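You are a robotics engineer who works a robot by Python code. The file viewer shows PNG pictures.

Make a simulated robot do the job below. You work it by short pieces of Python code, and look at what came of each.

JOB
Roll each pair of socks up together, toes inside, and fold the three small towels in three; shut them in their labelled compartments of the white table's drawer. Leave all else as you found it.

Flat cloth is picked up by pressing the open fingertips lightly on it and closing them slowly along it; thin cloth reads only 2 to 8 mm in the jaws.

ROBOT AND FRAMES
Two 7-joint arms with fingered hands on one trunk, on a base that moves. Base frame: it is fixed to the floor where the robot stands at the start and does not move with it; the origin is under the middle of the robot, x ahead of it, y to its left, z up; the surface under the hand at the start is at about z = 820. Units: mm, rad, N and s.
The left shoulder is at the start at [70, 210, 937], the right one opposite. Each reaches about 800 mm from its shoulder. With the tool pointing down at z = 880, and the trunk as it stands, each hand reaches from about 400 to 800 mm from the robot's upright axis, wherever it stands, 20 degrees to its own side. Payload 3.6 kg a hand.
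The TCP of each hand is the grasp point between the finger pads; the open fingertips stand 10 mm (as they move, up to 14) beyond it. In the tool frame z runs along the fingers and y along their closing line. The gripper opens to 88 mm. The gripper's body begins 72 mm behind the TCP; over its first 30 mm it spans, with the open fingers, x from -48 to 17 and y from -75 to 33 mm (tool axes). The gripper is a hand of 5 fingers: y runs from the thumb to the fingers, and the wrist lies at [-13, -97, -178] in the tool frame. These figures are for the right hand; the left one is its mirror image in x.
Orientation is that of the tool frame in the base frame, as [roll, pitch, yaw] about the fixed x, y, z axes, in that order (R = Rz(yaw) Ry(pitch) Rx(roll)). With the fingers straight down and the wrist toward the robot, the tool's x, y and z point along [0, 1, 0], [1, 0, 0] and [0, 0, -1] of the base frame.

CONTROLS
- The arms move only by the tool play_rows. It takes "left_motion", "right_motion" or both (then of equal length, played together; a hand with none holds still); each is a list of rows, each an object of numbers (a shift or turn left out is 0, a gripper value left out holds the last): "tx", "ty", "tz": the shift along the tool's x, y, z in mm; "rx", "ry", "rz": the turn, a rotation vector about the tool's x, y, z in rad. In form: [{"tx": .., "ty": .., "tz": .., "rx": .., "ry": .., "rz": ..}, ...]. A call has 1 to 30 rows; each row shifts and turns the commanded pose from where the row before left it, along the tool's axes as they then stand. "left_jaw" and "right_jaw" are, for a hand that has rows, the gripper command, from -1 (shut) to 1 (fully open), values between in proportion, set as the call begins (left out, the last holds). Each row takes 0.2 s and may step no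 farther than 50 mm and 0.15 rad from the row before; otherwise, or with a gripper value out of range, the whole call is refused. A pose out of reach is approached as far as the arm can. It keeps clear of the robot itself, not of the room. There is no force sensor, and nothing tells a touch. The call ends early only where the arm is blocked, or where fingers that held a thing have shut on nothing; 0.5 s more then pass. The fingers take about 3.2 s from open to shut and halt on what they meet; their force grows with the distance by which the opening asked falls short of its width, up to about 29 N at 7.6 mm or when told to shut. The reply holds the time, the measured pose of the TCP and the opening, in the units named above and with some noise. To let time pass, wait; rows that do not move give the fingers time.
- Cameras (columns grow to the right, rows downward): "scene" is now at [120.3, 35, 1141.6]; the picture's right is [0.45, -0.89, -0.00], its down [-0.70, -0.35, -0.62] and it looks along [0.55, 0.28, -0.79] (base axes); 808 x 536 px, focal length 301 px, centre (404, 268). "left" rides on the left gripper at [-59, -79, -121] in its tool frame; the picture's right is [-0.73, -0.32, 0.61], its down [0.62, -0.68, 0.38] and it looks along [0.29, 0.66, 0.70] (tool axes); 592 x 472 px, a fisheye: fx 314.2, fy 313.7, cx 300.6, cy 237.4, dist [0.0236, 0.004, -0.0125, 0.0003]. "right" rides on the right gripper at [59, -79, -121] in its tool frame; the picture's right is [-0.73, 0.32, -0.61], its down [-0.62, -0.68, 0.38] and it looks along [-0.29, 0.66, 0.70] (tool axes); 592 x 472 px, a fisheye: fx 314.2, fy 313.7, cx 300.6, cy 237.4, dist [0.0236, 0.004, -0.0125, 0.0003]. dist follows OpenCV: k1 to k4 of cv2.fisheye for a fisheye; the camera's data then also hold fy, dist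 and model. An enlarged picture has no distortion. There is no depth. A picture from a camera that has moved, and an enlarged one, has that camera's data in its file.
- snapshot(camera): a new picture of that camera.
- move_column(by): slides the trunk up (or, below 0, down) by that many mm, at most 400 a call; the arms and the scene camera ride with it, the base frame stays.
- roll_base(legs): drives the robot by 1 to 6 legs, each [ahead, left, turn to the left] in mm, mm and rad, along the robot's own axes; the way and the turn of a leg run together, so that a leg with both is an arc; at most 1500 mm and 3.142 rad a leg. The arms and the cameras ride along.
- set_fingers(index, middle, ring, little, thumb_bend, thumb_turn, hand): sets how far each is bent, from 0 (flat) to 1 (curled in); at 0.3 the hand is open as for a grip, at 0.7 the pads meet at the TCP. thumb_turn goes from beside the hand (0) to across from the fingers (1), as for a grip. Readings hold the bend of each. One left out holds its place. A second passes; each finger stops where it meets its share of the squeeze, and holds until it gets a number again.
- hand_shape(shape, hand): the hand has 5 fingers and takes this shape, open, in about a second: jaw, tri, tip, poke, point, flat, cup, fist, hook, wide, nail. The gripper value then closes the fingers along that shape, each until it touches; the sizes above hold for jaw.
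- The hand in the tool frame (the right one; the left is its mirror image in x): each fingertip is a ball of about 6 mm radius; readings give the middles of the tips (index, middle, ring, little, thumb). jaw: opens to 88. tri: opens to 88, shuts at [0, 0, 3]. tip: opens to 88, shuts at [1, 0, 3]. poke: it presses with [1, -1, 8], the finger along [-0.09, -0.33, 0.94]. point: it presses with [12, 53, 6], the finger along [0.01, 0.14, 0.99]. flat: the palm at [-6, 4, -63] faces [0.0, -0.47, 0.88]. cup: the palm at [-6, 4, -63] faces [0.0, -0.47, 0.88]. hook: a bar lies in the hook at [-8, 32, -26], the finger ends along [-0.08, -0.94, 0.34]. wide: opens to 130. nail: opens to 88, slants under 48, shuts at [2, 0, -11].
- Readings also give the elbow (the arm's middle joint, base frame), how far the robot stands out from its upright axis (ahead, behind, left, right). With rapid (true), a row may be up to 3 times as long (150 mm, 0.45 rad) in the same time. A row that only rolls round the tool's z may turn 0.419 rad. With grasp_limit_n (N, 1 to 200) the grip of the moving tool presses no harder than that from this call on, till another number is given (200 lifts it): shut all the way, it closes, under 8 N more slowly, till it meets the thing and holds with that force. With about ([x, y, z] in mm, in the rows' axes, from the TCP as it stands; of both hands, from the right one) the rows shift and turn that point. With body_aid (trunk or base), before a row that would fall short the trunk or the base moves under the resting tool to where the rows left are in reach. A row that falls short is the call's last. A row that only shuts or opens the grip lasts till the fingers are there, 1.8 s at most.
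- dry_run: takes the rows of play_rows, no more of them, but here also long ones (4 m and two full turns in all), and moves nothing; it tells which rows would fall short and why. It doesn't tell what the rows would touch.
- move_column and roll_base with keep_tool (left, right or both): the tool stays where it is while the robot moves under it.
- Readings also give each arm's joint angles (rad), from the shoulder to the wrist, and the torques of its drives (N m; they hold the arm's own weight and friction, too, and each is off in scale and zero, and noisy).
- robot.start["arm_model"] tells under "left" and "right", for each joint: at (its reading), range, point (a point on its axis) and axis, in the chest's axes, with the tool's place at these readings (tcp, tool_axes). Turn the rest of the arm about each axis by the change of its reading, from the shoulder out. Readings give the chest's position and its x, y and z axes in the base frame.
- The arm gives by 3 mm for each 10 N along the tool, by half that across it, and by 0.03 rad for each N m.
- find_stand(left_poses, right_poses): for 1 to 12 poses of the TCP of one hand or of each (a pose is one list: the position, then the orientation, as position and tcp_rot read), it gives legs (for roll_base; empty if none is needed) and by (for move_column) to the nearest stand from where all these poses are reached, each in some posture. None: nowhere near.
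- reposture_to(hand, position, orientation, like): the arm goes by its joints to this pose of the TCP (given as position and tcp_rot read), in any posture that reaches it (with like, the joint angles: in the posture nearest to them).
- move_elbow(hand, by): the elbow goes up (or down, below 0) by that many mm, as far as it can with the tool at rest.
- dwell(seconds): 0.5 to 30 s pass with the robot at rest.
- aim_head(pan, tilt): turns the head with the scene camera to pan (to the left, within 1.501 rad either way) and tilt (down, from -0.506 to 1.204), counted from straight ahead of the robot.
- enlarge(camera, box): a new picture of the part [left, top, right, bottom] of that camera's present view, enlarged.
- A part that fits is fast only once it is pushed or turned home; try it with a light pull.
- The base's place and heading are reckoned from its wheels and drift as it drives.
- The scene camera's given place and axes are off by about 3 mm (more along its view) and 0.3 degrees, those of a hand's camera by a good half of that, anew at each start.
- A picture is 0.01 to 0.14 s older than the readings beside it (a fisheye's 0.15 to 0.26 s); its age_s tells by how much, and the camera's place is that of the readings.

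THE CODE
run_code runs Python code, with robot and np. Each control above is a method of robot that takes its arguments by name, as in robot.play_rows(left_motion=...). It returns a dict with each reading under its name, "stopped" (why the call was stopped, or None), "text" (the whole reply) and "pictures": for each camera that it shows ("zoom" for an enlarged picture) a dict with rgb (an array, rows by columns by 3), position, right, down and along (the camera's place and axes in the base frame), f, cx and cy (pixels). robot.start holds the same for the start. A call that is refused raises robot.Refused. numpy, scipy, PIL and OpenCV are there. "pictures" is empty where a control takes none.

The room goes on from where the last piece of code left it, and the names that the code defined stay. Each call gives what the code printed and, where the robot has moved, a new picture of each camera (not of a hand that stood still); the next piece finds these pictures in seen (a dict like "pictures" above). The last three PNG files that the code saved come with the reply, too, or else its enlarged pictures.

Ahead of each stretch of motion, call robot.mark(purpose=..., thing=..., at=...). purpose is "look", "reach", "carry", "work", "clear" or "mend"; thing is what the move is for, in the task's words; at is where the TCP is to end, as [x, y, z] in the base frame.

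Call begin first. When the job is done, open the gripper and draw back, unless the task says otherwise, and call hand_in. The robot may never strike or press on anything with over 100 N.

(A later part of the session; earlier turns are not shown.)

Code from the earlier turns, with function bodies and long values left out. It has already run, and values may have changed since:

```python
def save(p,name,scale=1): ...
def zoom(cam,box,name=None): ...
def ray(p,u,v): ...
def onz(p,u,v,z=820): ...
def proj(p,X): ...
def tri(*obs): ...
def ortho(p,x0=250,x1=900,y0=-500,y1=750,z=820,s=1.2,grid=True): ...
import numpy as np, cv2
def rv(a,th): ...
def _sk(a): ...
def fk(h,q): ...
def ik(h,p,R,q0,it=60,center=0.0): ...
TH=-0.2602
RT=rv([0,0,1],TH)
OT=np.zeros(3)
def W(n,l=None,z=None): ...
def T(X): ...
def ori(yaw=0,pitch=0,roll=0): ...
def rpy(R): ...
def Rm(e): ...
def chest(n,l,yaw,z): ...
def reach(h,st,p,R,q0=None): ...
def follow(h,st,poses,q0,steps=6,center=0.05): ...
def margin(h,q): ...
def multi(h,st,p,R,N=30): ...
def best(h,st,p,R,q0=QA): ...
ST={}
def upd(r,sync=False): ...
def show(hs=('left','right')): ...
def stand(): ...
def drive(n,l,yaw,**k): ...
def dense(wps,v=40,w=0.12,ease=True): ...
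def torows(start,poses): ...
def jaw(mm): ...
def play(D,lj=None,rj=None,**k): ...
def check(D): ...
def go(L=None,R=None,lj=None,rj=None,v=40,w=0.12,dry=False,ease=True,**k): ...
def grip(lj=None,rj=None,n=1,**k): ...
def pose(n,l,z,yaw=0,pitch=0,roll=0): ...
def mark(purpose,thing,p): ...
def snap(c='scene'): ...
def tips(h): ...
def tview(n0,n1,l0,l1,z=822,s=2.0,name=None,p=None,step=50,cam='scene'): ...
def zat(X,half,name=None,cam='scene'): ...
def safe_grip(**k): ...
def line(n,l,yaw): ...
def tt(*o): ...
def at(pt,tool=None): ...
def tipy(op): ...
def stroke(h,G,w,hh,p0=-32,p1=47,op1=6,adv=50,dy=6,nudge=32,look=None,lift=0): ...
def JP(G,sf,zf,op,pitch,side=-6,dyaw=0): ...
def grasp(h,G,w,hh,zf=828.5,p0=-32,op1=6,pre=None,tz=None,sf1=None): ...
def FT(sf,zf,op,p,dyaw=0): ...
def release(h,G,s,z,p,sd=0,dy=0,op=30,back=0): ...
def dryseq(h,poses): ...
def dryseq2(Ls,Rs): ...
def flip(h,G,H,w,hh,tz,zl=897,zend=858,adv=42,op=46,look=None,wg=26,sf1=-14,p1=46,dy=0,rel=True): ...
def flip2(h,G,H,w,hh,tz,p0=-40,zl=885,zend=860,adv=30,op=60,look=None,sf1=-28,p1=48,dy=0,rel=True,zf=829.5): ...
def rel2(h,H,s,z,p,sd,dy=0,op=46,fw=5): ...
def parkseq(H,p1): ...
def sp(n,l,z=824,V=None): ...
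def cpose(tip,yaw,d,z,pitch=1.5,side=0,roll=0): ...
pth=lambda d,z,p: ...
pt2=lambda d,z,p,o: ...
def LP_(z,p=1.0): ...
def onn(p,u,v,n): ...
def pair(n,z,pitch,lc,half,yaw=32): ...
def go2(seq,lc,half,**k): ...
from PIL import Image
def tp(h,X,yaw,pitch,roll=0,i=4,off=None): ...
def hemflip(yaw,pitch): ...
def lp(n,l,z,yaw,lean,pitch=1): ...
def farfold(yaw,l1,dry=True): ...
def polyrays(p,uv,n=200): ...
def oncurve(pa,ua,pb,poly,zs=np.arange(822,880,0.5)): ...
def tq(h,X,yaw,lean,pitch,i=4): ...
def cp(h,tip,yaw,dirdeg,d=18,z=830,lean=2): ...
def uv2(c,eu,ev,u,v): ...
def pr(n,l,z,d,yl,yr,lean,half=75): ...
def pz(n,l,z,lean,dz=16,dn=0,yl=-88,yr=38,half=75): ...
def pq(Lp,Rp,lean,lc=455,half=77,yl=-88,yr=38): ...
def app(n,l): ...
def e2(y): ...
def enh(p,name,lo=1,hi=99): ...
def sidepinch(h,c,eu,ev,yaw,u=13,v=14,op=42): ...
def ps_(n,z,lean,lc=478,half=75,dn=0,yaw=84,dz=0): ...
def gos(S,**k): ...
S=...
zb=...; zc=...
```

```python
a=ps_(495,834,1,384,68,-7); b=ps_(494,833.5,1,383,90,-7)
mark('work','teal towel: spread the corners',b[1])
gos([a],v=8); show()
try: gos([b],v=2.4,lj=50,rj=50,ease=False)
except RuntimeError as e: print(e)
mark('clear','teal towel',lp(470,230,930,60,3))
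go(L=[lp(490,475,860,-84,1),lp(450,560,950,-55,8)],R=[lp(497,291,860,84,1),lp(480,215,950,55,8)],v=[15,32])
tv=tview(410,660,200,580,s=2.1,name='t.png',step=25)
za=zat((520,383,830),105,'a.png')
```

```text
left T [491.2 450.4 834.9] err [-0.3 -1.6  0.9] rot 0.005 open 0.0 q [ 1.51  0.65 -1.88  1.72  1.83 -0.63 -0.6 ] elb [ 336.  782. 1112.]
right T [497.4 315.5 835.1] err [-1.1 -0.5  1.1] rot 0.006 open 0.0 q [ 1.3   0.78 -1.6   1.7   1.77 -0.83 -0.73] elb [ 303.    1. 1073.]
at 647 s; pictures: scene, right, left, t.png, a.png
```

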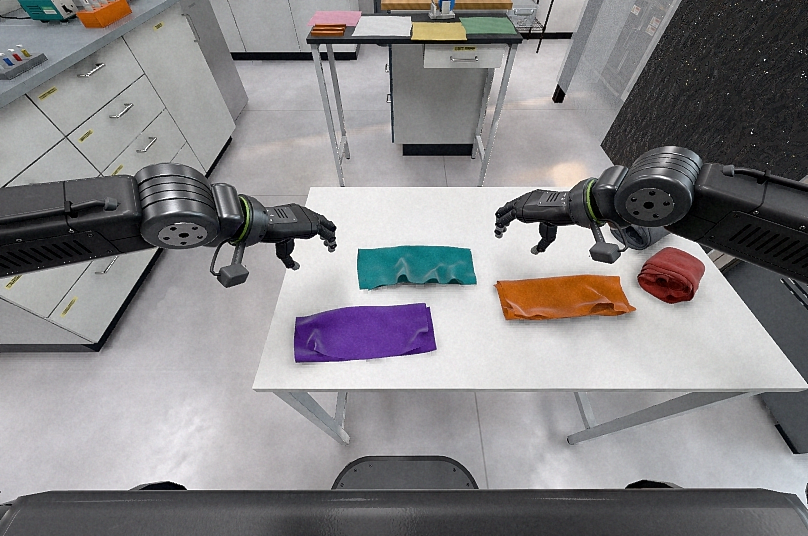

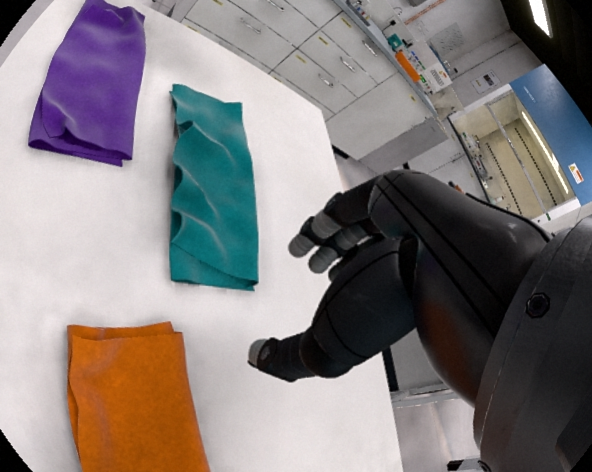

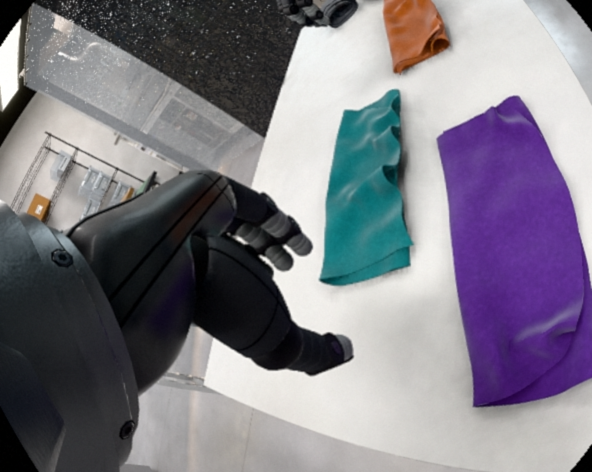

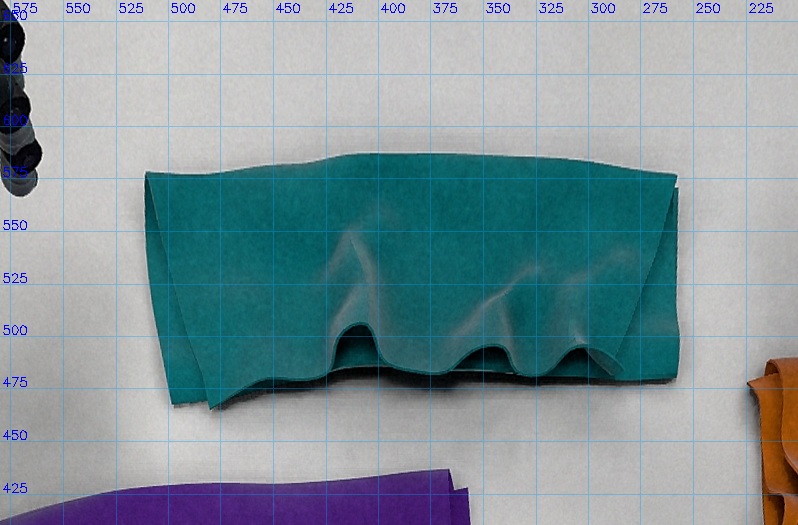

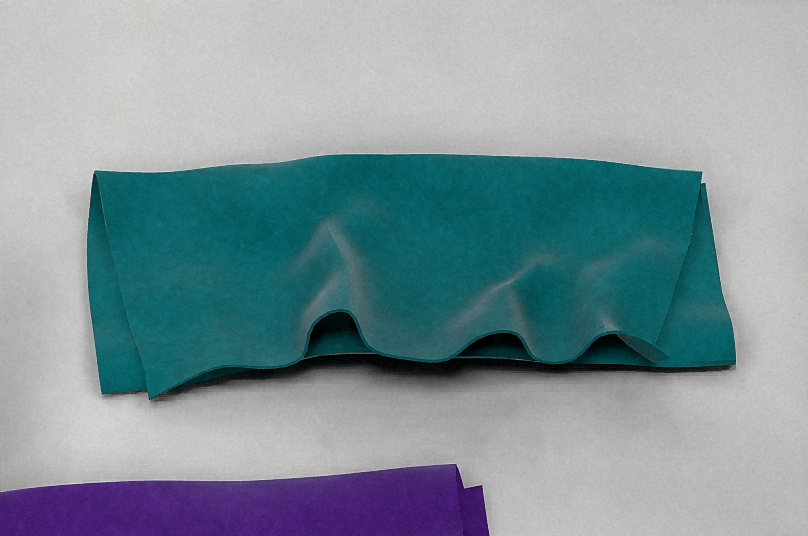

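```python
mark('reach',"white table's drawer",W(265,5,950))
drive(-205,200,0); print(stand()); show()
p=snap('scene'); print(T(p['position']))
zoom('scene',[200,250,620,400],'a.png')
```

```text
(np.float64(-207.94583909318953), np.float64(194.1358751076918), np.float64(0.5271211715203565), 1134.9)
left T [236.5 349.6 949.4] err [0. 0. 0.] rot 0.000 open 50.0 q [ 1.87  1.17 -1.96  2.28  1.29 -0.69  0.25] elb [   2.  677. 1167.]
right T [269.1   6.  950.1] err [0. 0. 0.] rot 0.000 open 49.8 q [ 1.52  1.24 -1.57  2.14  1.48 -0.79 -0.08] elb [  -8. -296. 1129.]
[ -78.2   197.32 1337.6 ]
at 649 s; pictures: scene, right, left, a.png
```

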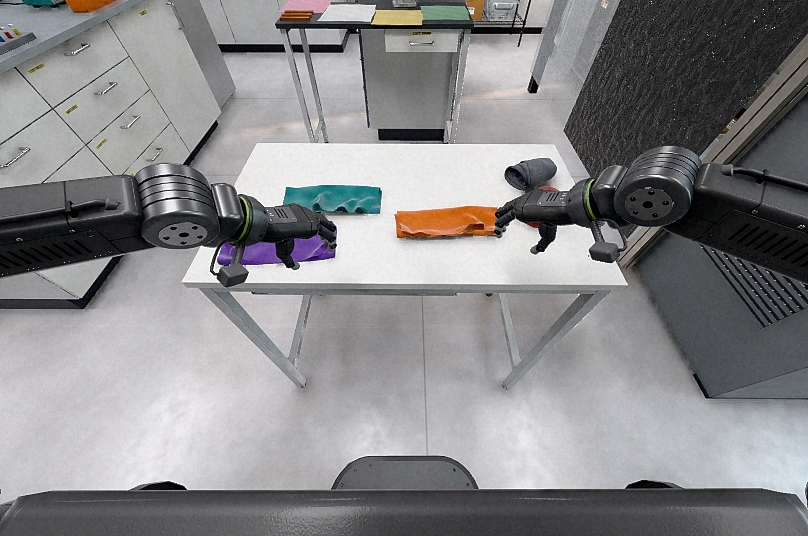

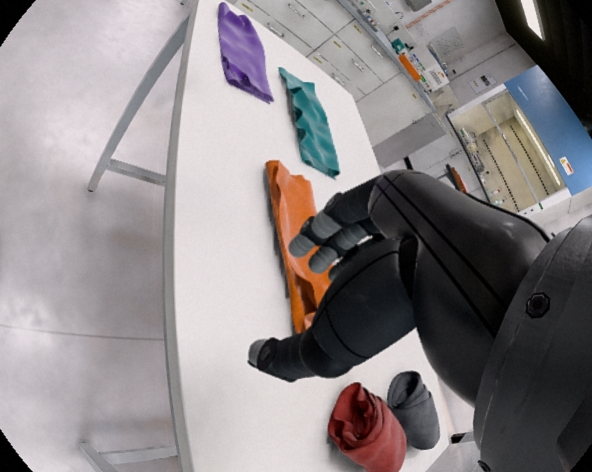

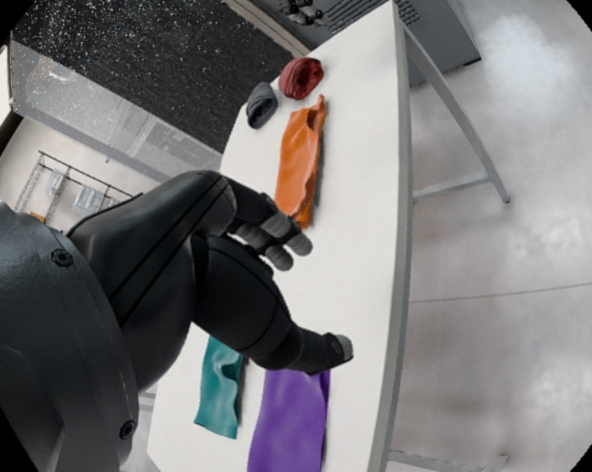

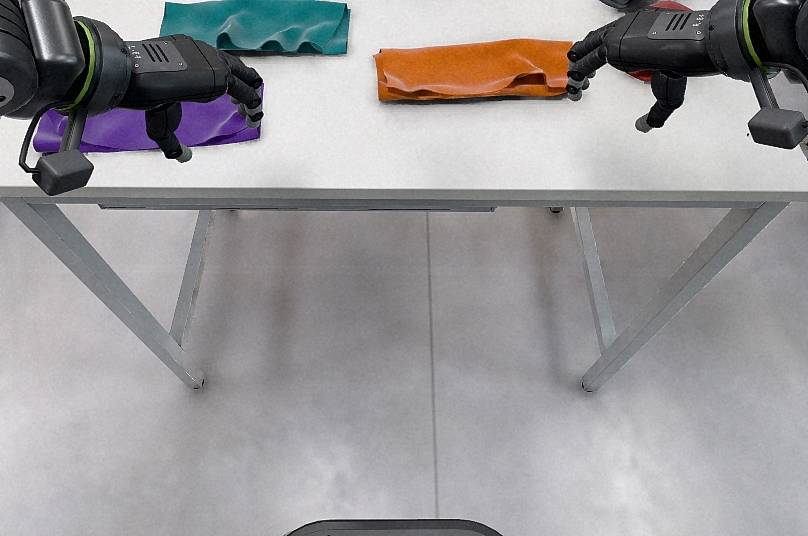

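```python
for yaw,pit,n in ((-25,50,190),(-15,55,190),(-30,45,190),(-20,60,200)):
    Ls=[pose(205,355,900,-45,20),pose(n,355,800,(yaw-45)/2,(pit+20)/2+4),pose(n,350,705,yaw,pit)]
    print(yaw,pit,n); go(L=Ls,v=30,dry=True)
for h in ('left',): print([ (np.round(j['range'],2)) for j in robot.start['arm_model'][h]['joints']] if 'joints' in robot.start['arm_model'][h] else robot.start['arm_model'][h].keys())
```

```text
-25 50 190
11 rows ok
-15 55 190
11 rows ok
-30 45 190
11 rows ok
-20 60 200
11 rows ok
dict_keys(['at', 'range', 'point', 'axis', 'slides', 'tcp', 'tool_axes'])
at 649 s; pictures: scene
```

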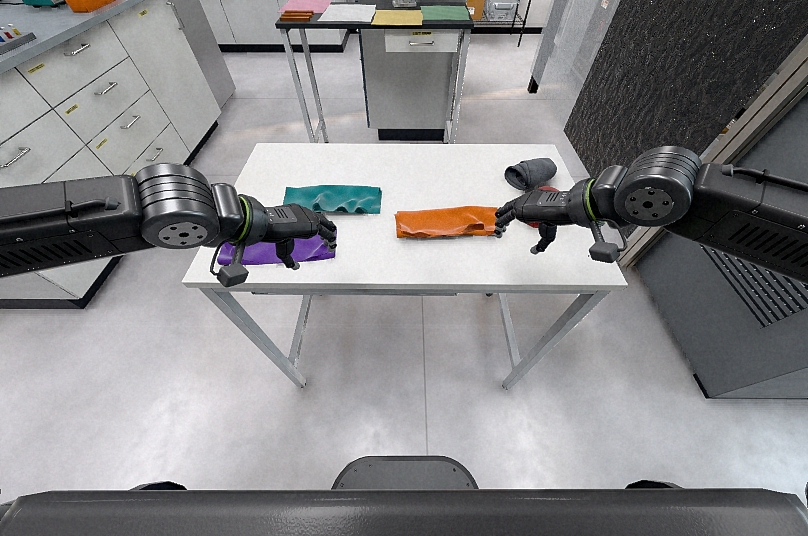

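```python
Ls=[pose(205,355,900,-45,20),pose(190,355,800,-32,42),pose(190,345,705,-18,58)]
mark('reach',"white table's drawer: handle",Ls[-1])
go(L=Ls,v=32); show(['left'])
```

```text
left T [189.3 343.8 705.7] err [-0.7 -1.2  0.7] rot 0.004 open 50.0 q [ 0.37  0.85 -1.64  1.69 -1.6  -1.22  2.38] elb [-61. 616. 925.]
at 653 s; pictures: scene, left
```

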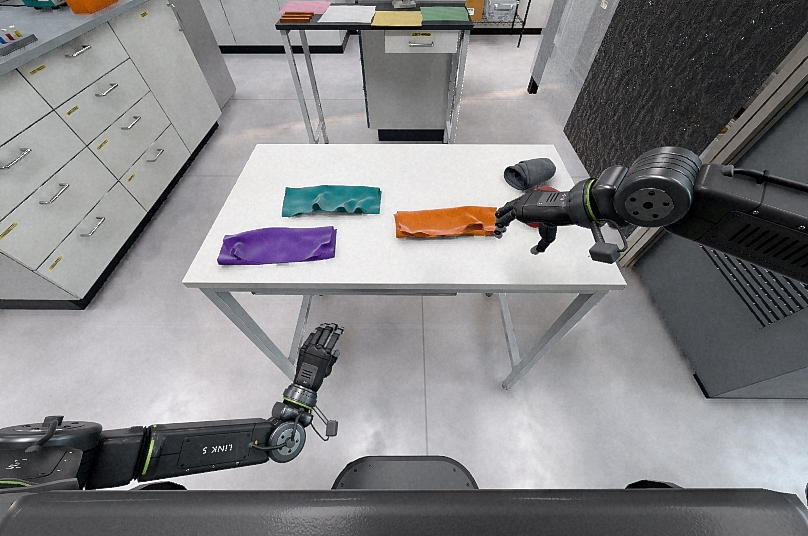

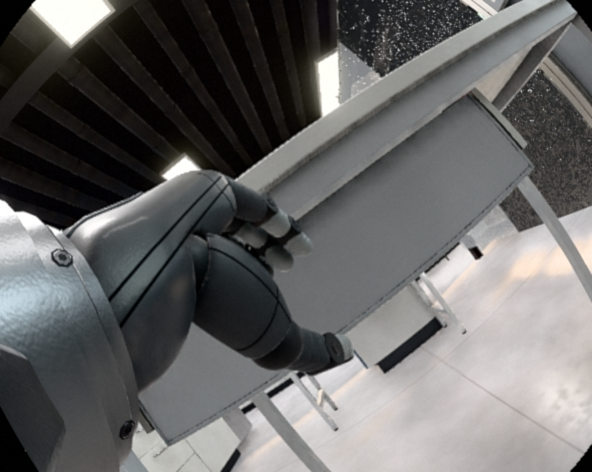

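```python
za=zoom('left',[380,40,592,260],'a.png'); zb=zoom('left',[100,330,300,470],'b.png'); zc=zoom('left',[250,130,500,380],'c.png')
```

```text
at 653 s; pictures: a.png, b.png, c.png
```

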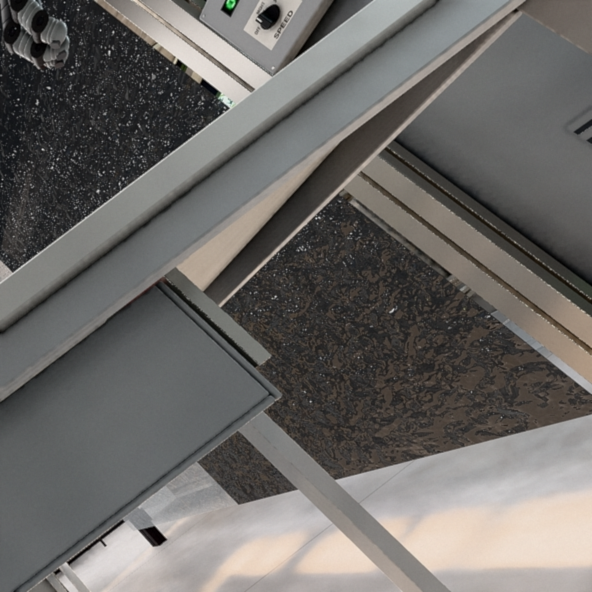

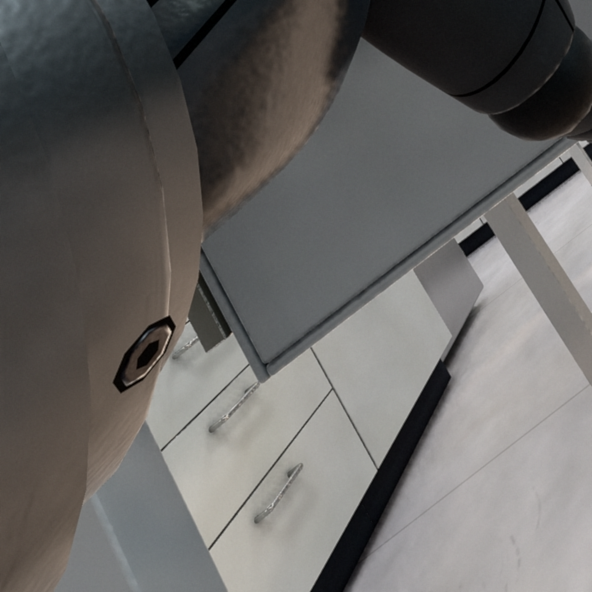

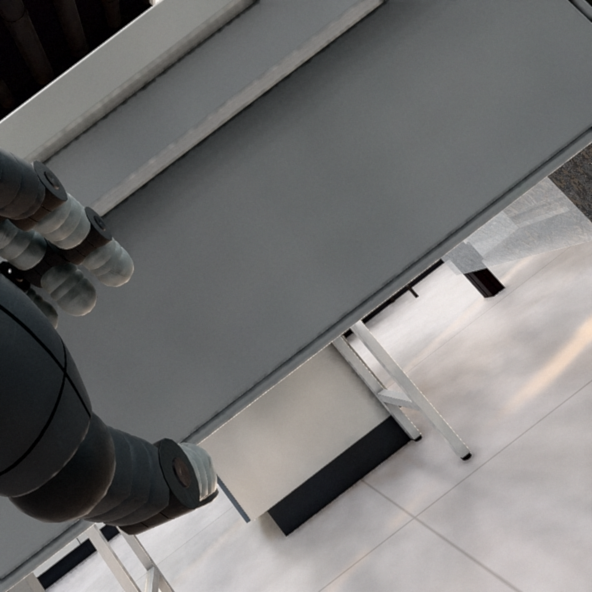

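```python
zs=zoom('scene',[230,270,490,310],'s.png')
print(zs['rgb'].shape)
zf=zoom('scene',[200,0,620,180],'f.png')
```

```text
(536, 808, 3)
at 653 s; pictures: s.png, f.png
```

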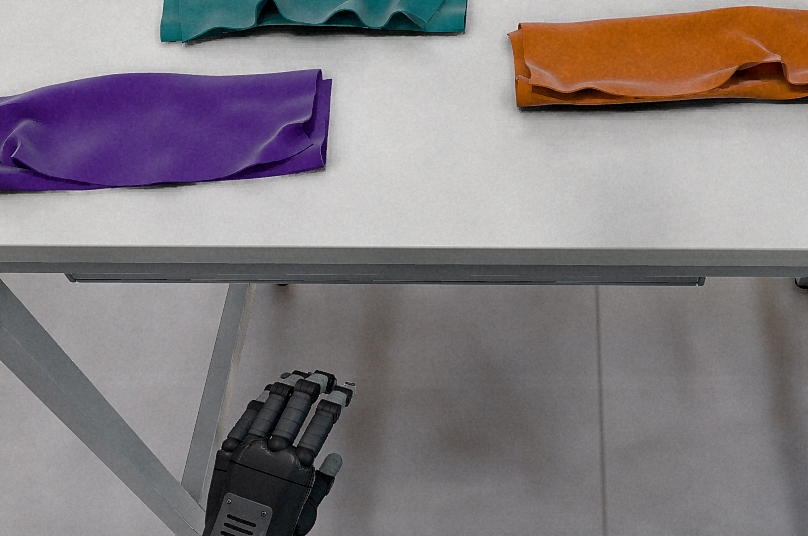

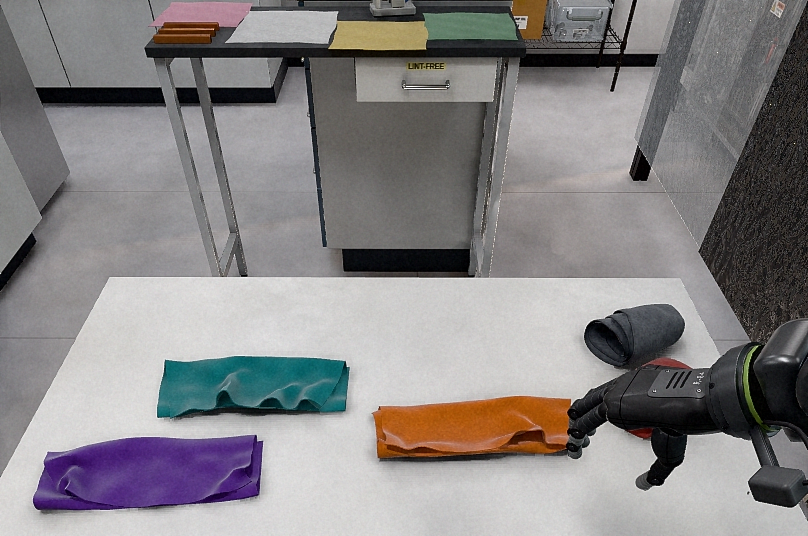

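```python
print('RB',tt((zs,703,285),(za,279,399))); print('LB',tt((zs,71,281),(zb,263,383)))
p=snap('scene')
for k,uv in dict(cabL_near=(85,308),cabL_mid=(218,128),cabL_far=(235,95),colR=(621,257),colR2=(565,130),post=(532,93),greyR=(697,376),greyR2=(707,399),darkcab_L=(378,140),darkcab_R=(443,140),legFL=(303,388),legFR=(504,388)).items(): print(k,T(onz(p,*uv,0)).round())
for k,uv in dict(darkTopL=(146,50),darkTopR=(526,48)).items(): print(k,[T(onz(zf,*uv,z)).round() for z in (800,850,900)])
tv=tview(-300,2600,-1500,1900,z=0,s=0.27,name='t.png',step=250,p=p)
```

```text
RB (array([343.4,  60.7, 659.4]), [1.3, 1.3])
LB (array([343. , 597.6, 660.4]), [1.2, 1.2])
cabL_near [ 667. 1817.    0.]
cabL_mid [2432. 1813.    0.]
cabL_far [3061. 1884.    0.]
colR [ 1018. -1041.     0.]
colR2 [ 2417. -1162.     0.]
post [ 3123. -1057.     0.]
greyR [  346. -1086.     0.]
greyR2 [  251. -1073.     0.]
darkcab_L [2249.  425.    0.]
darkcab_R [2252. -110.    0.]
legFL [284. 631.   0.]
legFR [ 289. -231.   -0.]
darkTopL [array([2059.,  943.,  800.]), array([1860.,  874.,  850.]), array([1662.,  804.,  900.])]
darkTopR [array([2085., -190.,  800.]), array([1883., -155.,  850.]), array([1682., -119.,  900.])]
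at 653 s; pictures: t.png
```

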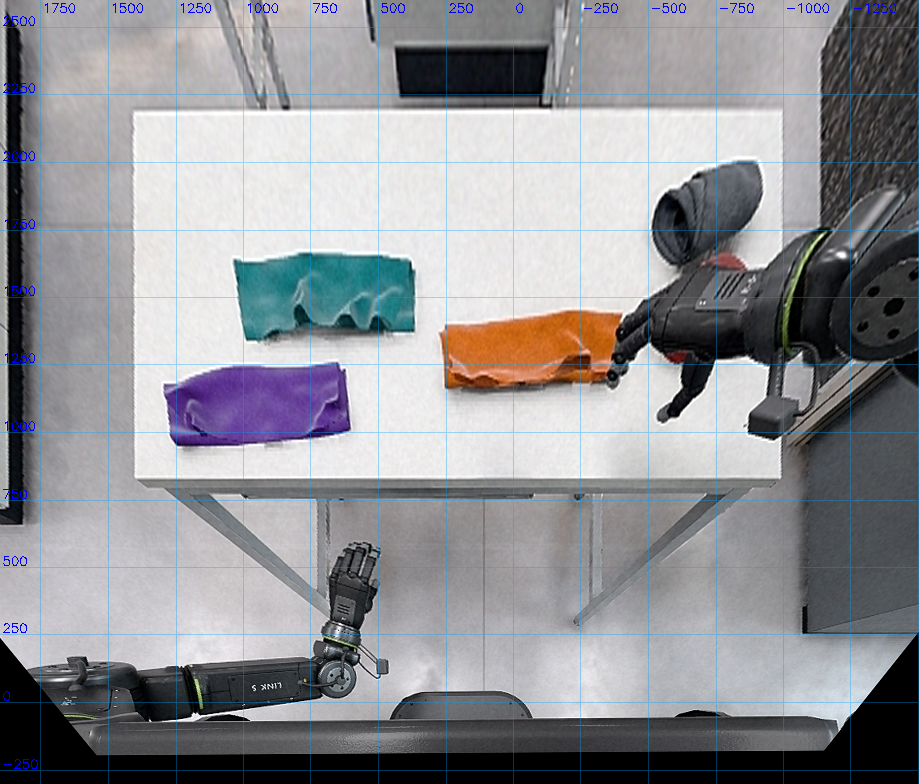

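```python
def legs_to(wps):
    x,y,a=ST['robot x, y, heading']; out=[]
    for n,l,yaw in wps:
        P=W(n,l,0); d=P-[x,y,0]; a1=TH+np.radians(yaw); da=(a1-a+np.pi)%(2*np.pi)-np.pi
        d=rv([0,0,1],-(a+da/2))@d
        if abs(da)>1e-3: d=d*(da/2)/np.sin(da/2)
        out.append([float(d[0]),float(d[1]),float(da)]); x,y,a=P[0],P[1],a+da
    return out
mark('reach',"white table's drawer: far side",W(690,690,960))
go(L=[pose(190,355,800,-32,42),pose(205,360,900,-45,20),pose(235,370,965,-50,10)],v=38); show(['left'])
lg=legs_to([(-130,930,-30),(540,1150,-90)]); print(np.round(lg,2))
r=upd(robot.roll_base(legs=lg),True); print(stand())
print({k:v for k,v in ST.items() if 'stands' in k or 'out' in k})
```

```text
left T [233.9 369.3 966. ] err [-1.1 -0.7  1. ] rot 0.004 open 50.0 q [ 1.84  1.29 -1.91  2.26  1.49 -0.65  0.13] elb [ -31.  693. 1155.]
[[-113.14  740.21   -0.53]
 [ 151.29  722.81   -1.05]]
(np.float64(561.54375477172), np.float64(1169.021476054601), np.float64(-90.74505559281978), 1134.4)
{'stands out': [530.0, 270.0, 570.0, 560.0], "left joints allow a turn about the tool's z of": [2.793, -2.793], "right joints allow a turn about the tool's z of": [1.047, -2.094]}
at 663 s; pictures: scene, right, left
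```

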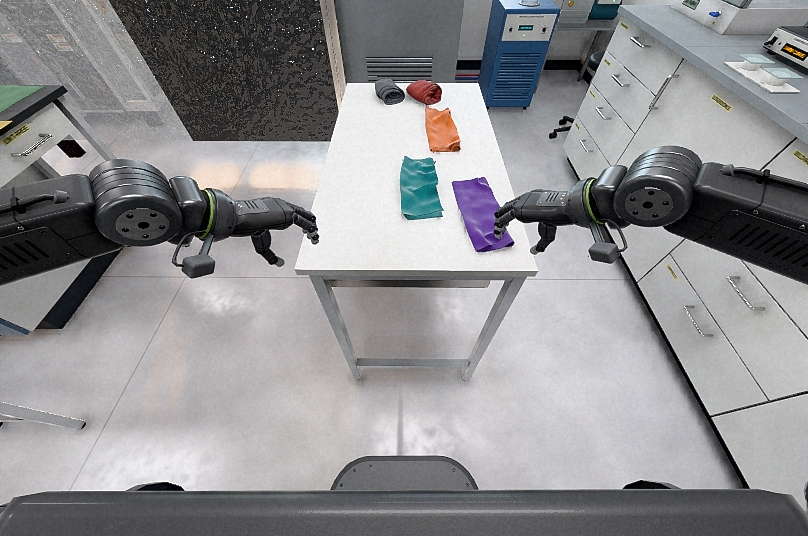

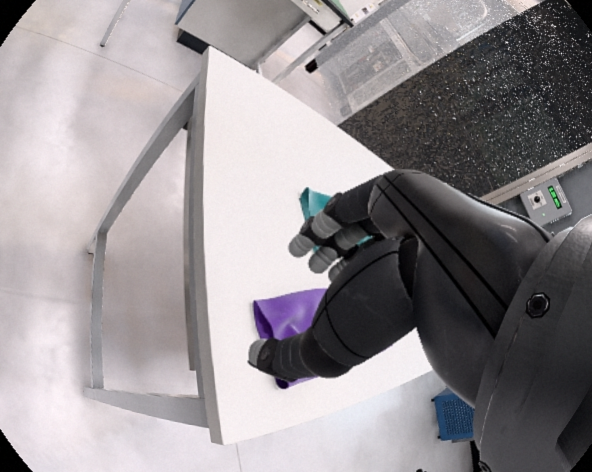

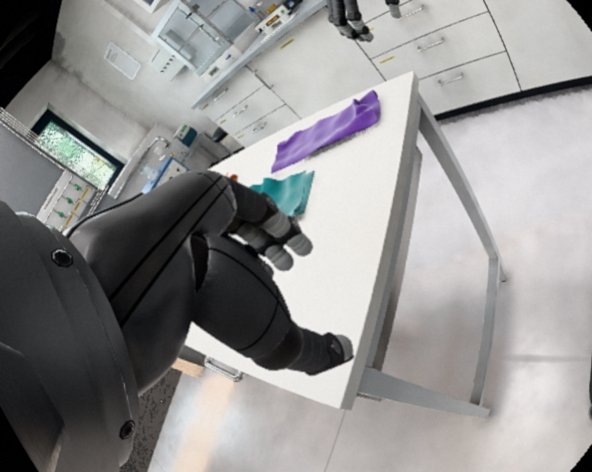

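```python
p=snap('scene')
def corner(u,v,name=None,half=14):
    z=zoom('scene',[int(u-half*1.5),int(v-half),int(u+half*1.5),int(v+half)],name); return z
zs=[corner(*uv) for uv in ((296,269),(537,271),(346,83),(477,83))]
im=np.vstack([np.hstack([cv2.resize(z['rgb'],(404,268)) for z in zs[:2]]),np.hstack([cv2.resize(z['rgb'],(404,268)) for z in zs[2:]])]); Image.fromarray(im).save('a.png')
for k,uv in dict(darkleg=(84,426),cab1=(62,328),cab2=(28,335),col=(192,141),col2=(330,141),bench=(712,418),bench2=(636,283)).items(): print(k,T(onz(p,*uv,0)).round())
print('dark top',[T(onz(p,66,88,z)).round() for z in (800,850,900)])
zh=zoom('left',[170,320,400,430],'b.png')
```

```text
darkleg [1839.  803.    0.]
cab1 [2214.  372.    0.]
cab2 [2352.  407.    0.]
col [ 2273. -1297.     0.]
col2 [ 1142. -1282.     0.]
bench [-684.  805.    0.]
bench2 [-691.  145.    0.]
dark top [array([1932., -308.,  800.]), array([1804., -183.,  850.]), array([1677.,  -57.,  900.])]
at 663 s; pictures: a.png, b.png
```

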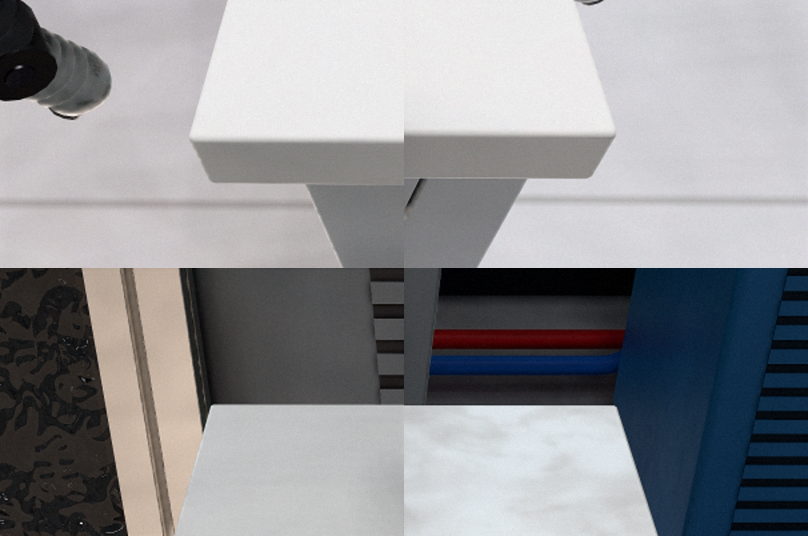

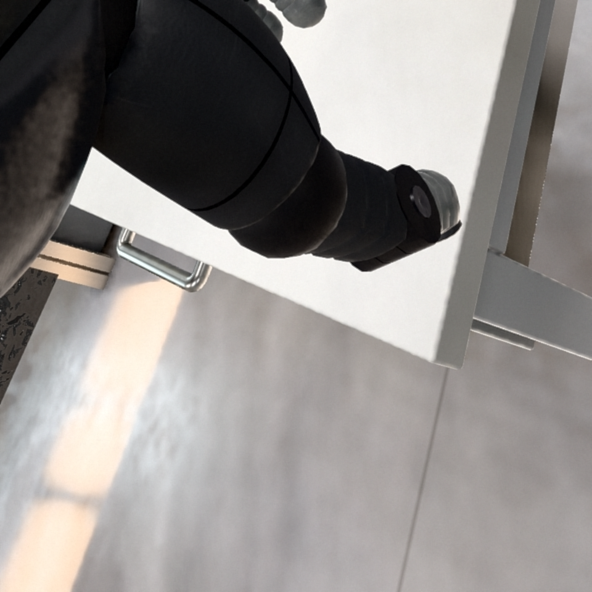

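```python
uvs=[(190,139),(615-404,135),(211,405-268),(616-404,406-268)]
Pw=np.array([onz(z,u*2,v*2,820.5) for z,(u,v) in zip(zs,uvs)]); print(T(Pw).round(1))
def refit(Pw,Pt):
    global TH,RT,OT
    Pw=np.array(Pw)[:,:2]; Pt=np.array(Pt,float); a=Pw-Pw.mean(0); b=Pt-Pt.mean(0)
    th=np.arctan2((b[:,0]*a[:,1]-b[:,1]*a[:,0]).sum(),(a*b).sum()); TH=float(th); RT=rv([0,0,1],TH)
    OT=np.r_[Pw.mean(0)-RT[:2,:2]@Pt.mean(0),0]
    print('TH',TH,'OT',OT.round(1),'res',(T(np.c_[Pw,np.zeros(len(Pw))])[:,:2]-Pt).round(1).tolist())
refit(Pw,[(275,-264),(797,-264),(275,660),(797,660)])
print(stand())
for uv in[(125,250),(193,286)]: print([T(onz(zh,*uv,z)).round() for z in (700,720,740)])
```

```text
[[ 794.   650.2  820.5]
 [ 272.8  660.8  820.5]
 [ 776.3 -283.7  820.5]
 [ 250.1 -275.1  820.5]]
TH 2.8605857924987435 OT [1124.    88.7    0. ] res [[-0.0, -5.7], [-0.7, -5.4], [-1.8, 4.3], [2.5, 6.7]]
(np.float64(518.1763808080095), np.float64(-783.5644307449403), np.float64(-269.5529102673877), 1134.4)
[array([252., 176., 700.]), array([255., 142., 720.]), array([257., 109., 740.])]
[array([250.,  54., 700.]), array([253.,  27., 720.]), array([255.,   0., 740.])]
at 663 s; pictures: none, as the robot has not moved
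```

```python
def stand():
    x,y,a=ST['robot x, y, heading']; t=T([x,y,0]); return (round(float(t[0]),1),round(float(t[1]),1),round(float((np.degrees(a-TH)+180)%360-180),2),ST['chest position'][2])
def drive(n,l,yaw,**k): return upd(robot.roll_base(legs=legs_to([(n,l,yaw)]),**k),True)
lg=legs_to([(-130,-560,35),(-110,-120,8),(10,80,0)]); print(np.round(lg,2))
mark('reach','folded towels',W(485,-110,950))
r=upd(robot.roll_base(legs=lg),True); print(stand()); show()
```

```text
[[-102.29  705.78   -0.97]
 [ 181.54  405.8    -0.47]
 [ 133.77  191.3    -0.14]]
(6.4, 96.9, -1.06, 1134.4)
left T [452.5 257.  966. ] err [0. 0. 0.] rot 0.000 open 50.0 q [ 1.84  1.29 -1.91  2.26  1.48 -0.65  0.13] elb [ 196.  588. 1155.]
right T [ 476.7 -108.2  951.1] err [0. 0. 0.] rot 0.000 open 49.8 q [ 1.53  1.25 -1.58  2.14  1.48 -0.79 -0.08] elb [ 194. -402. 1129.]
at 672 s; pictures: scene, right, left
```

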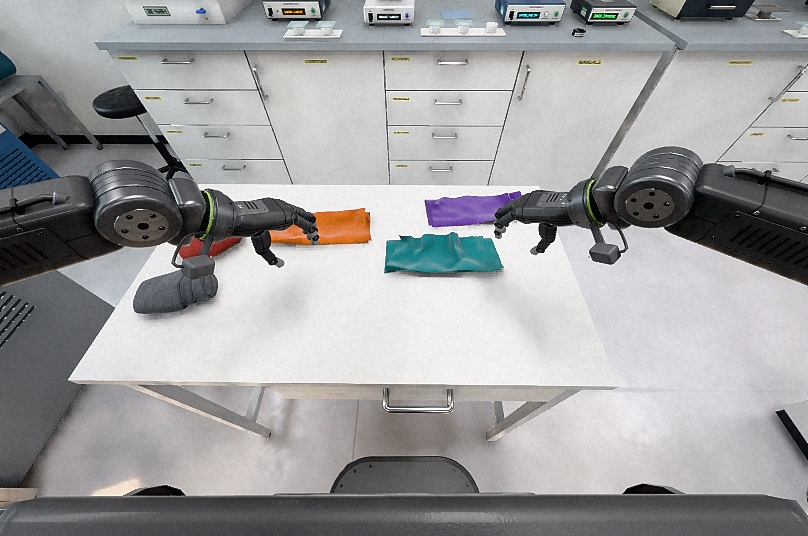

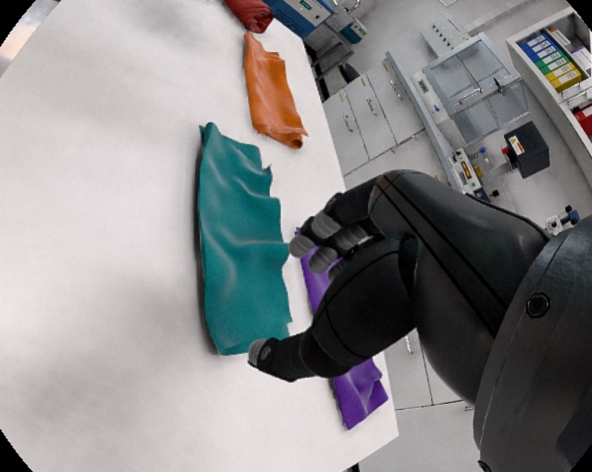

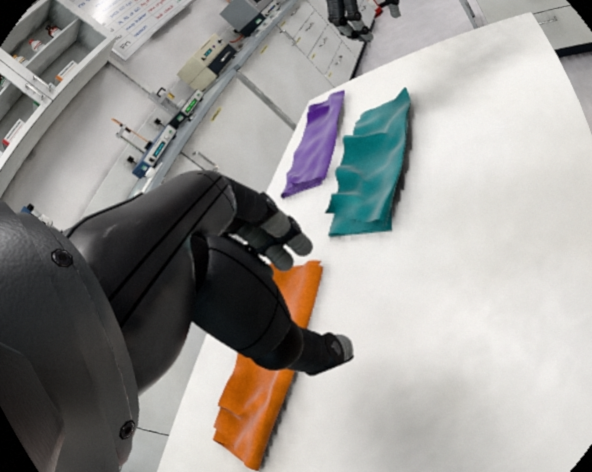

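```python
zs=[corner(*uv) for uv in ((69,380),(617,387))]
zh=zoom('scene',[360,370,480,430],'b.png')
im=np.hstack([cv2.resize(z['rgb'],(404,268)) for z in zs]); Image.fromarray(im).save('a.png')
p=snap('scene'); print(T(onz(p,350,185,820.5)),T(onz(p,500,186,820.5)),T(onz(p,69,380,820.5)),T(onz(p,617,387,820.5)))
```

```text
[810.49 226.15 820.5 ] [ 798.99 -180.91  820.5 ] [298.76 651.18 820.5 ] [ 271.48 -264.49  820.5 ]
at 672 s; pictures: b.png, a.png
```

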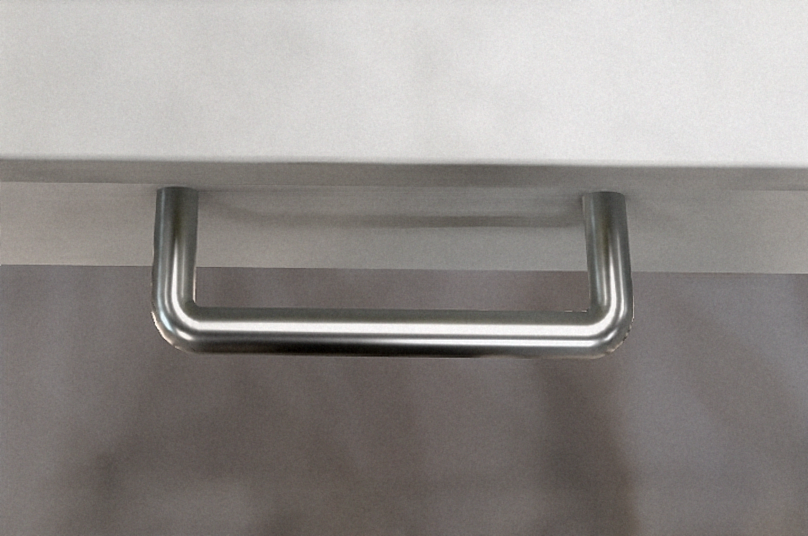

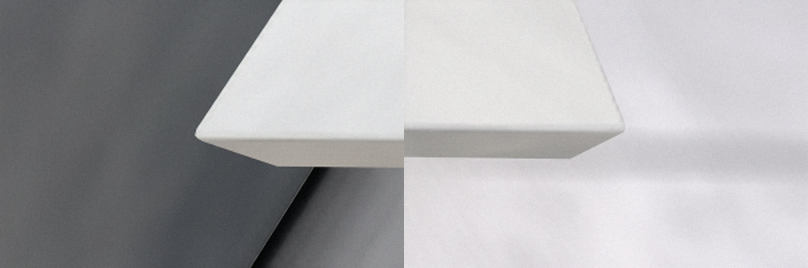

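```python
Pw=np.array([onz(zs[0],195*2,135*2,820.5),onz(zs[1],(625-404)*2,128*2,820.5)])
refit(Pw,[(275,657),(275,-261)]); print(stand())
tv=tview(260,820,-280,680,s=0.95,name='t.png',step=50)
for k,uv in dict(barL=(172,330),barR=(612,335),postL=(177,188),postR=(604,193)).items(): print(k,[T(onz(zh,*uv,z)).round(1) for z in (715,725,735)])
print('front bottom',[T(onz(zh,400,268,z)).round(1) for z in (650,660)])
```

```text
TH 2.8324021082331288 OT [1118.6   88.5    0. ] res [[0.0, 1.9], [0.0, -1.9]]
(-1.4, 95.3, 0.55, 1134.4)
barL [array([257.8, 129.7, 715. ]), array([255.7, 129.1, 725. ]), array([253.6, 128.5, 735. ])]
barR [array([257.9,   4.8, 715. ]), array([255.8,   6.2, 725. ]), array([253.6,   7.6, 735. ])]
postL [array([296.7, 130.1, 715. ]), array([294. , 129.5, 725. ]), array([291.2, 128.9, 735. ])]
postR [array([296.6,   3.9, 715. ]), array([293.9,   5.3, 725. ]), array([291.2,   6.8, 735. ])]
front bottom [array([290.7,  61.6, 650. ]), array([288.3,  62.1, 660. ])]
at 672 s; pictures: t.png
```

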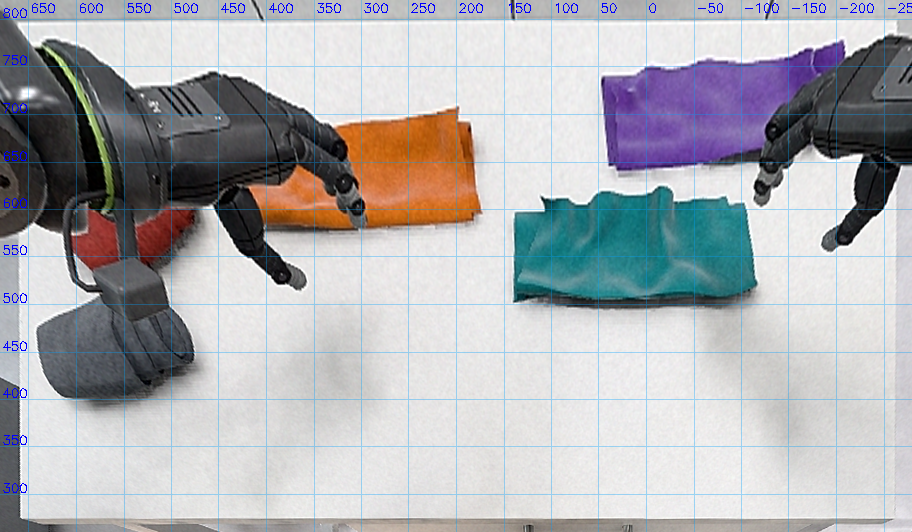

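```python
L0=lp(612,300,831.5,-72,0); R0=lp(532,11,831.5,75,0)
Le=lp(332,305,831.5,-72,0); Re=lp(325,-112,831.5,75,0)
print(dryseq2([lp(612,300,870,-72,0),L0,Le],[lp(532,11,870,75,0),R0,Re]))
mark('reach','teal and orange towels',R0)
go(L=[lp(570,290,900,-65,3),lp(612,300,862,-72,0)],R=[lp(515,-25,900,68,3),lp(532,11,862,75,0)],v=[22,14],lj=88,rj=88)
print(ST['left_opening'],ST['right_opening'])
go(L=L0,R=R0,v=10); show()
```

```text
every row is in reach
80.8 86.9
left T [611.7 299.  831.7] err [-0.3 -1.   0.2] rot 0.004 open 80.8 q [ 1.41  0.68 -1.72  1.06  2.21 -0.93 -1.16] elb [ 319.  475. 1090.]
right T [532.5  11.7 831.7] err [0.5 0.7 0.2] rot 0.005 open 86.9 q [ 1.33  0.72 -1.61  1.58  1.73 -0.78 -0.58] elb [ 316. -294. 1073.]
at 677 s; pictures: scene, right, left
```

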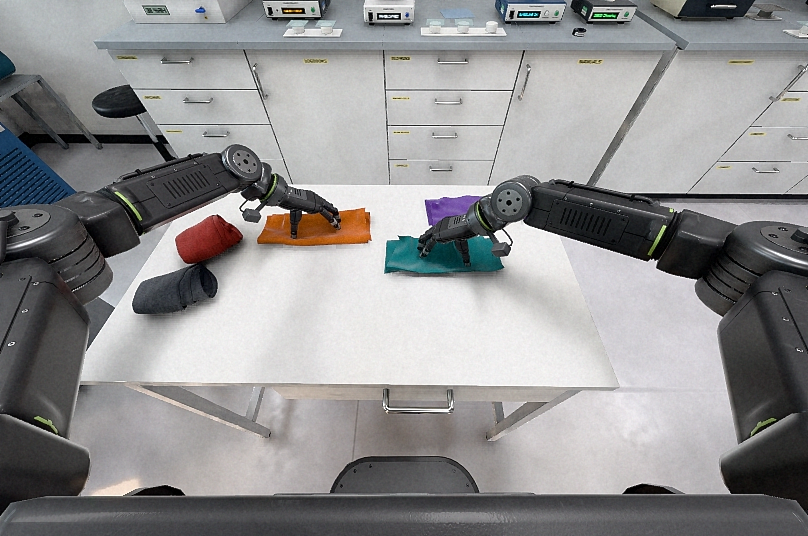

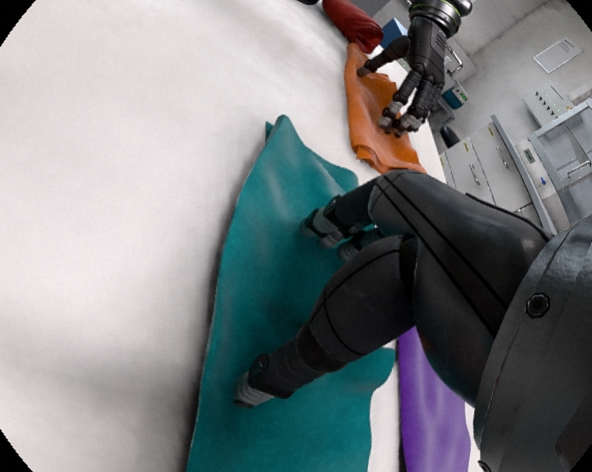

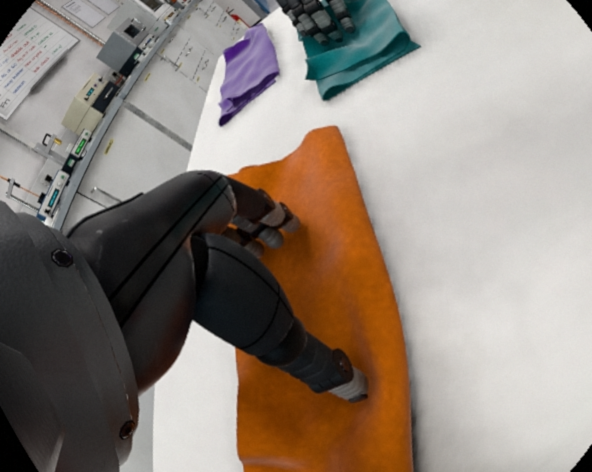

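```python
mark('carry','teal and orange towels',Re)
go(L=[lp(612,300,830,-72,0),lp(575,300.5,830,-72,0)],R=[lp(532,11,830,75,0),lp(503,-5,830,75,0)],v=[3,10]); show()
tv=tview(420,780,-280,480,s=1.1,name='t.png',step=50)
```

```text
left T [575.1 300.1 830.5] err [ 0.1 -0.4  0.5] rot 0.005 open 79.6 q [ 1.42  0.8  -1.74  1.3   2.14 -0.85 -1.07] elb [ 295.  506. 1094.]
right T [503.5  -4.5 830.7] err [0.5 0.5 0.7] rot 0.005 open 81.9 q [ 1.32  0.81 -1.63  1.72  1.67 -0.75 -0.52] elb [ 298. -319. 1074.]
at 678 s; pictures: scene, right, left, t.png
```

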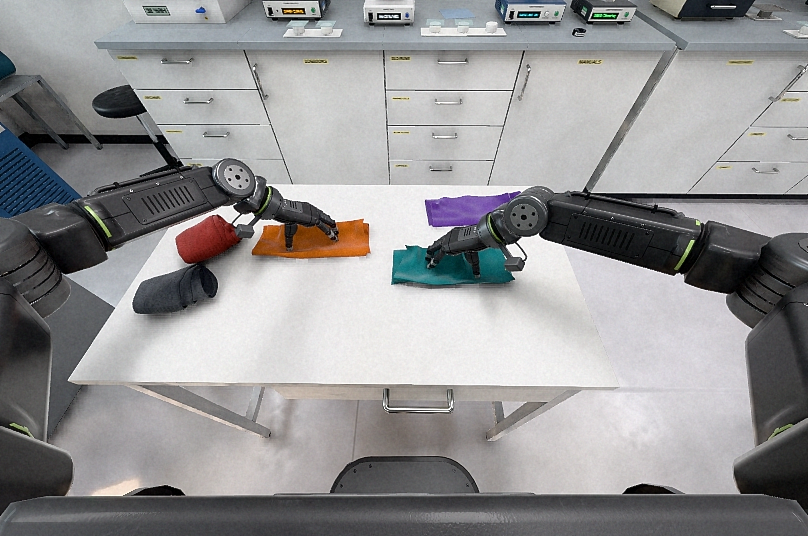

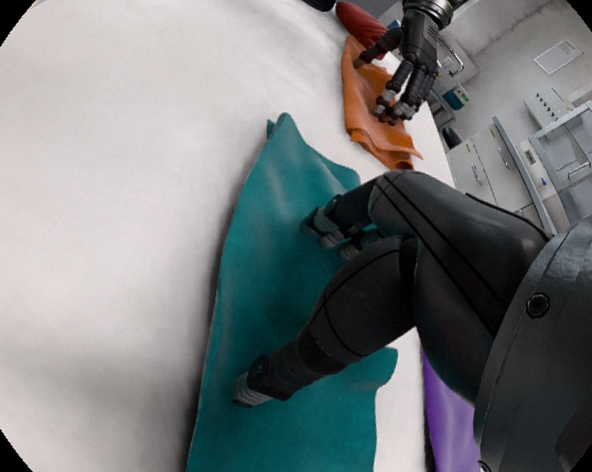

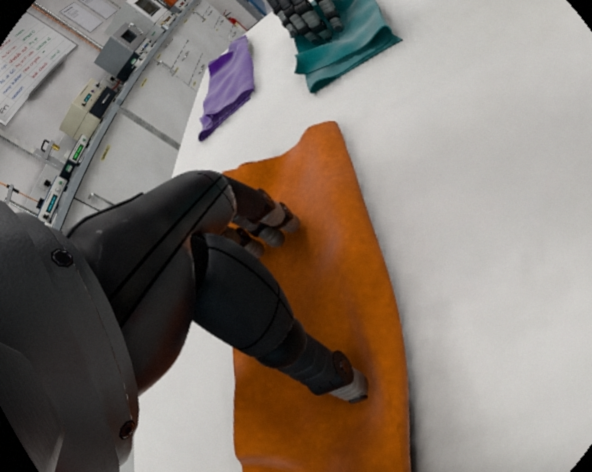

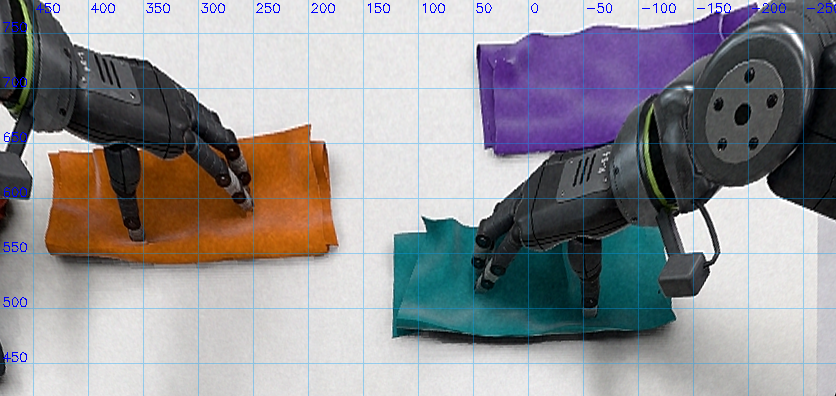

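```python
Le=lp(332,305,830,-72,0); Re=lp(325,-112,830,75,0)
go(L=Le,R=Re,v=22); show()
P0=lp(690,-85,831,55,0)
Ls=[lp(333,306,865,-72,0),lp(350,330,920,-60,5),lp(360,340,940,-55,8),lp(360,340,940,-55,8)]
Rs=[lp(327,-112,865,75,0),lp(480,-105,900,68,0),lp(670,-88,875,56,0),lp(690,-85,852,55,0)]
print(dryseq2(Ls,Rs+[P0,lp(450,-105,831,55,0)]))
mark('reach','purple towel',P0)
go(L=Ls,R=Rs,v=[15,35,35,18]); show()
tv=tview(260,820,-280,680,s=0.95,name='t.png',step=50)
```

```text
left T [332.6 303.9 831.1] err [ 0.6 -1.1  1.1] rot 0.005 open 77.5 q [ 1.48  1.44 -1.97  2.31  1.56 -0.61 -0.56] elb [ 130.  604. 1117.]
right T [ 325.7 -111.4  830.7] err [0.7 0.6 0.7] rot 0.005 open 77.1 q [ 1.21  1.46 -1.71  2.34  1.54 -0.64 -0.57] elb [ 131. -419. 1109.]
every row is in reach
left T [359.8 340.  940.3] err [-0.2  0.   0.3] rot 0.004 open 80.4 q [ 1.64  1.68 -1.74  2.47  1.54 -0.76 -0.26] elb [  57.  611. 1129.]
right T [690.3 -85.1 852.2] err [ 0.3 -0.1  0.2] rot 0.005 open 84.8 q [ 1.35  0.44 -1.46  0.7   1.93 -0.96 -0.89] elb [ 356. -221. 1075.]
at 687 s; pictures: scene, right, left, t.png
```

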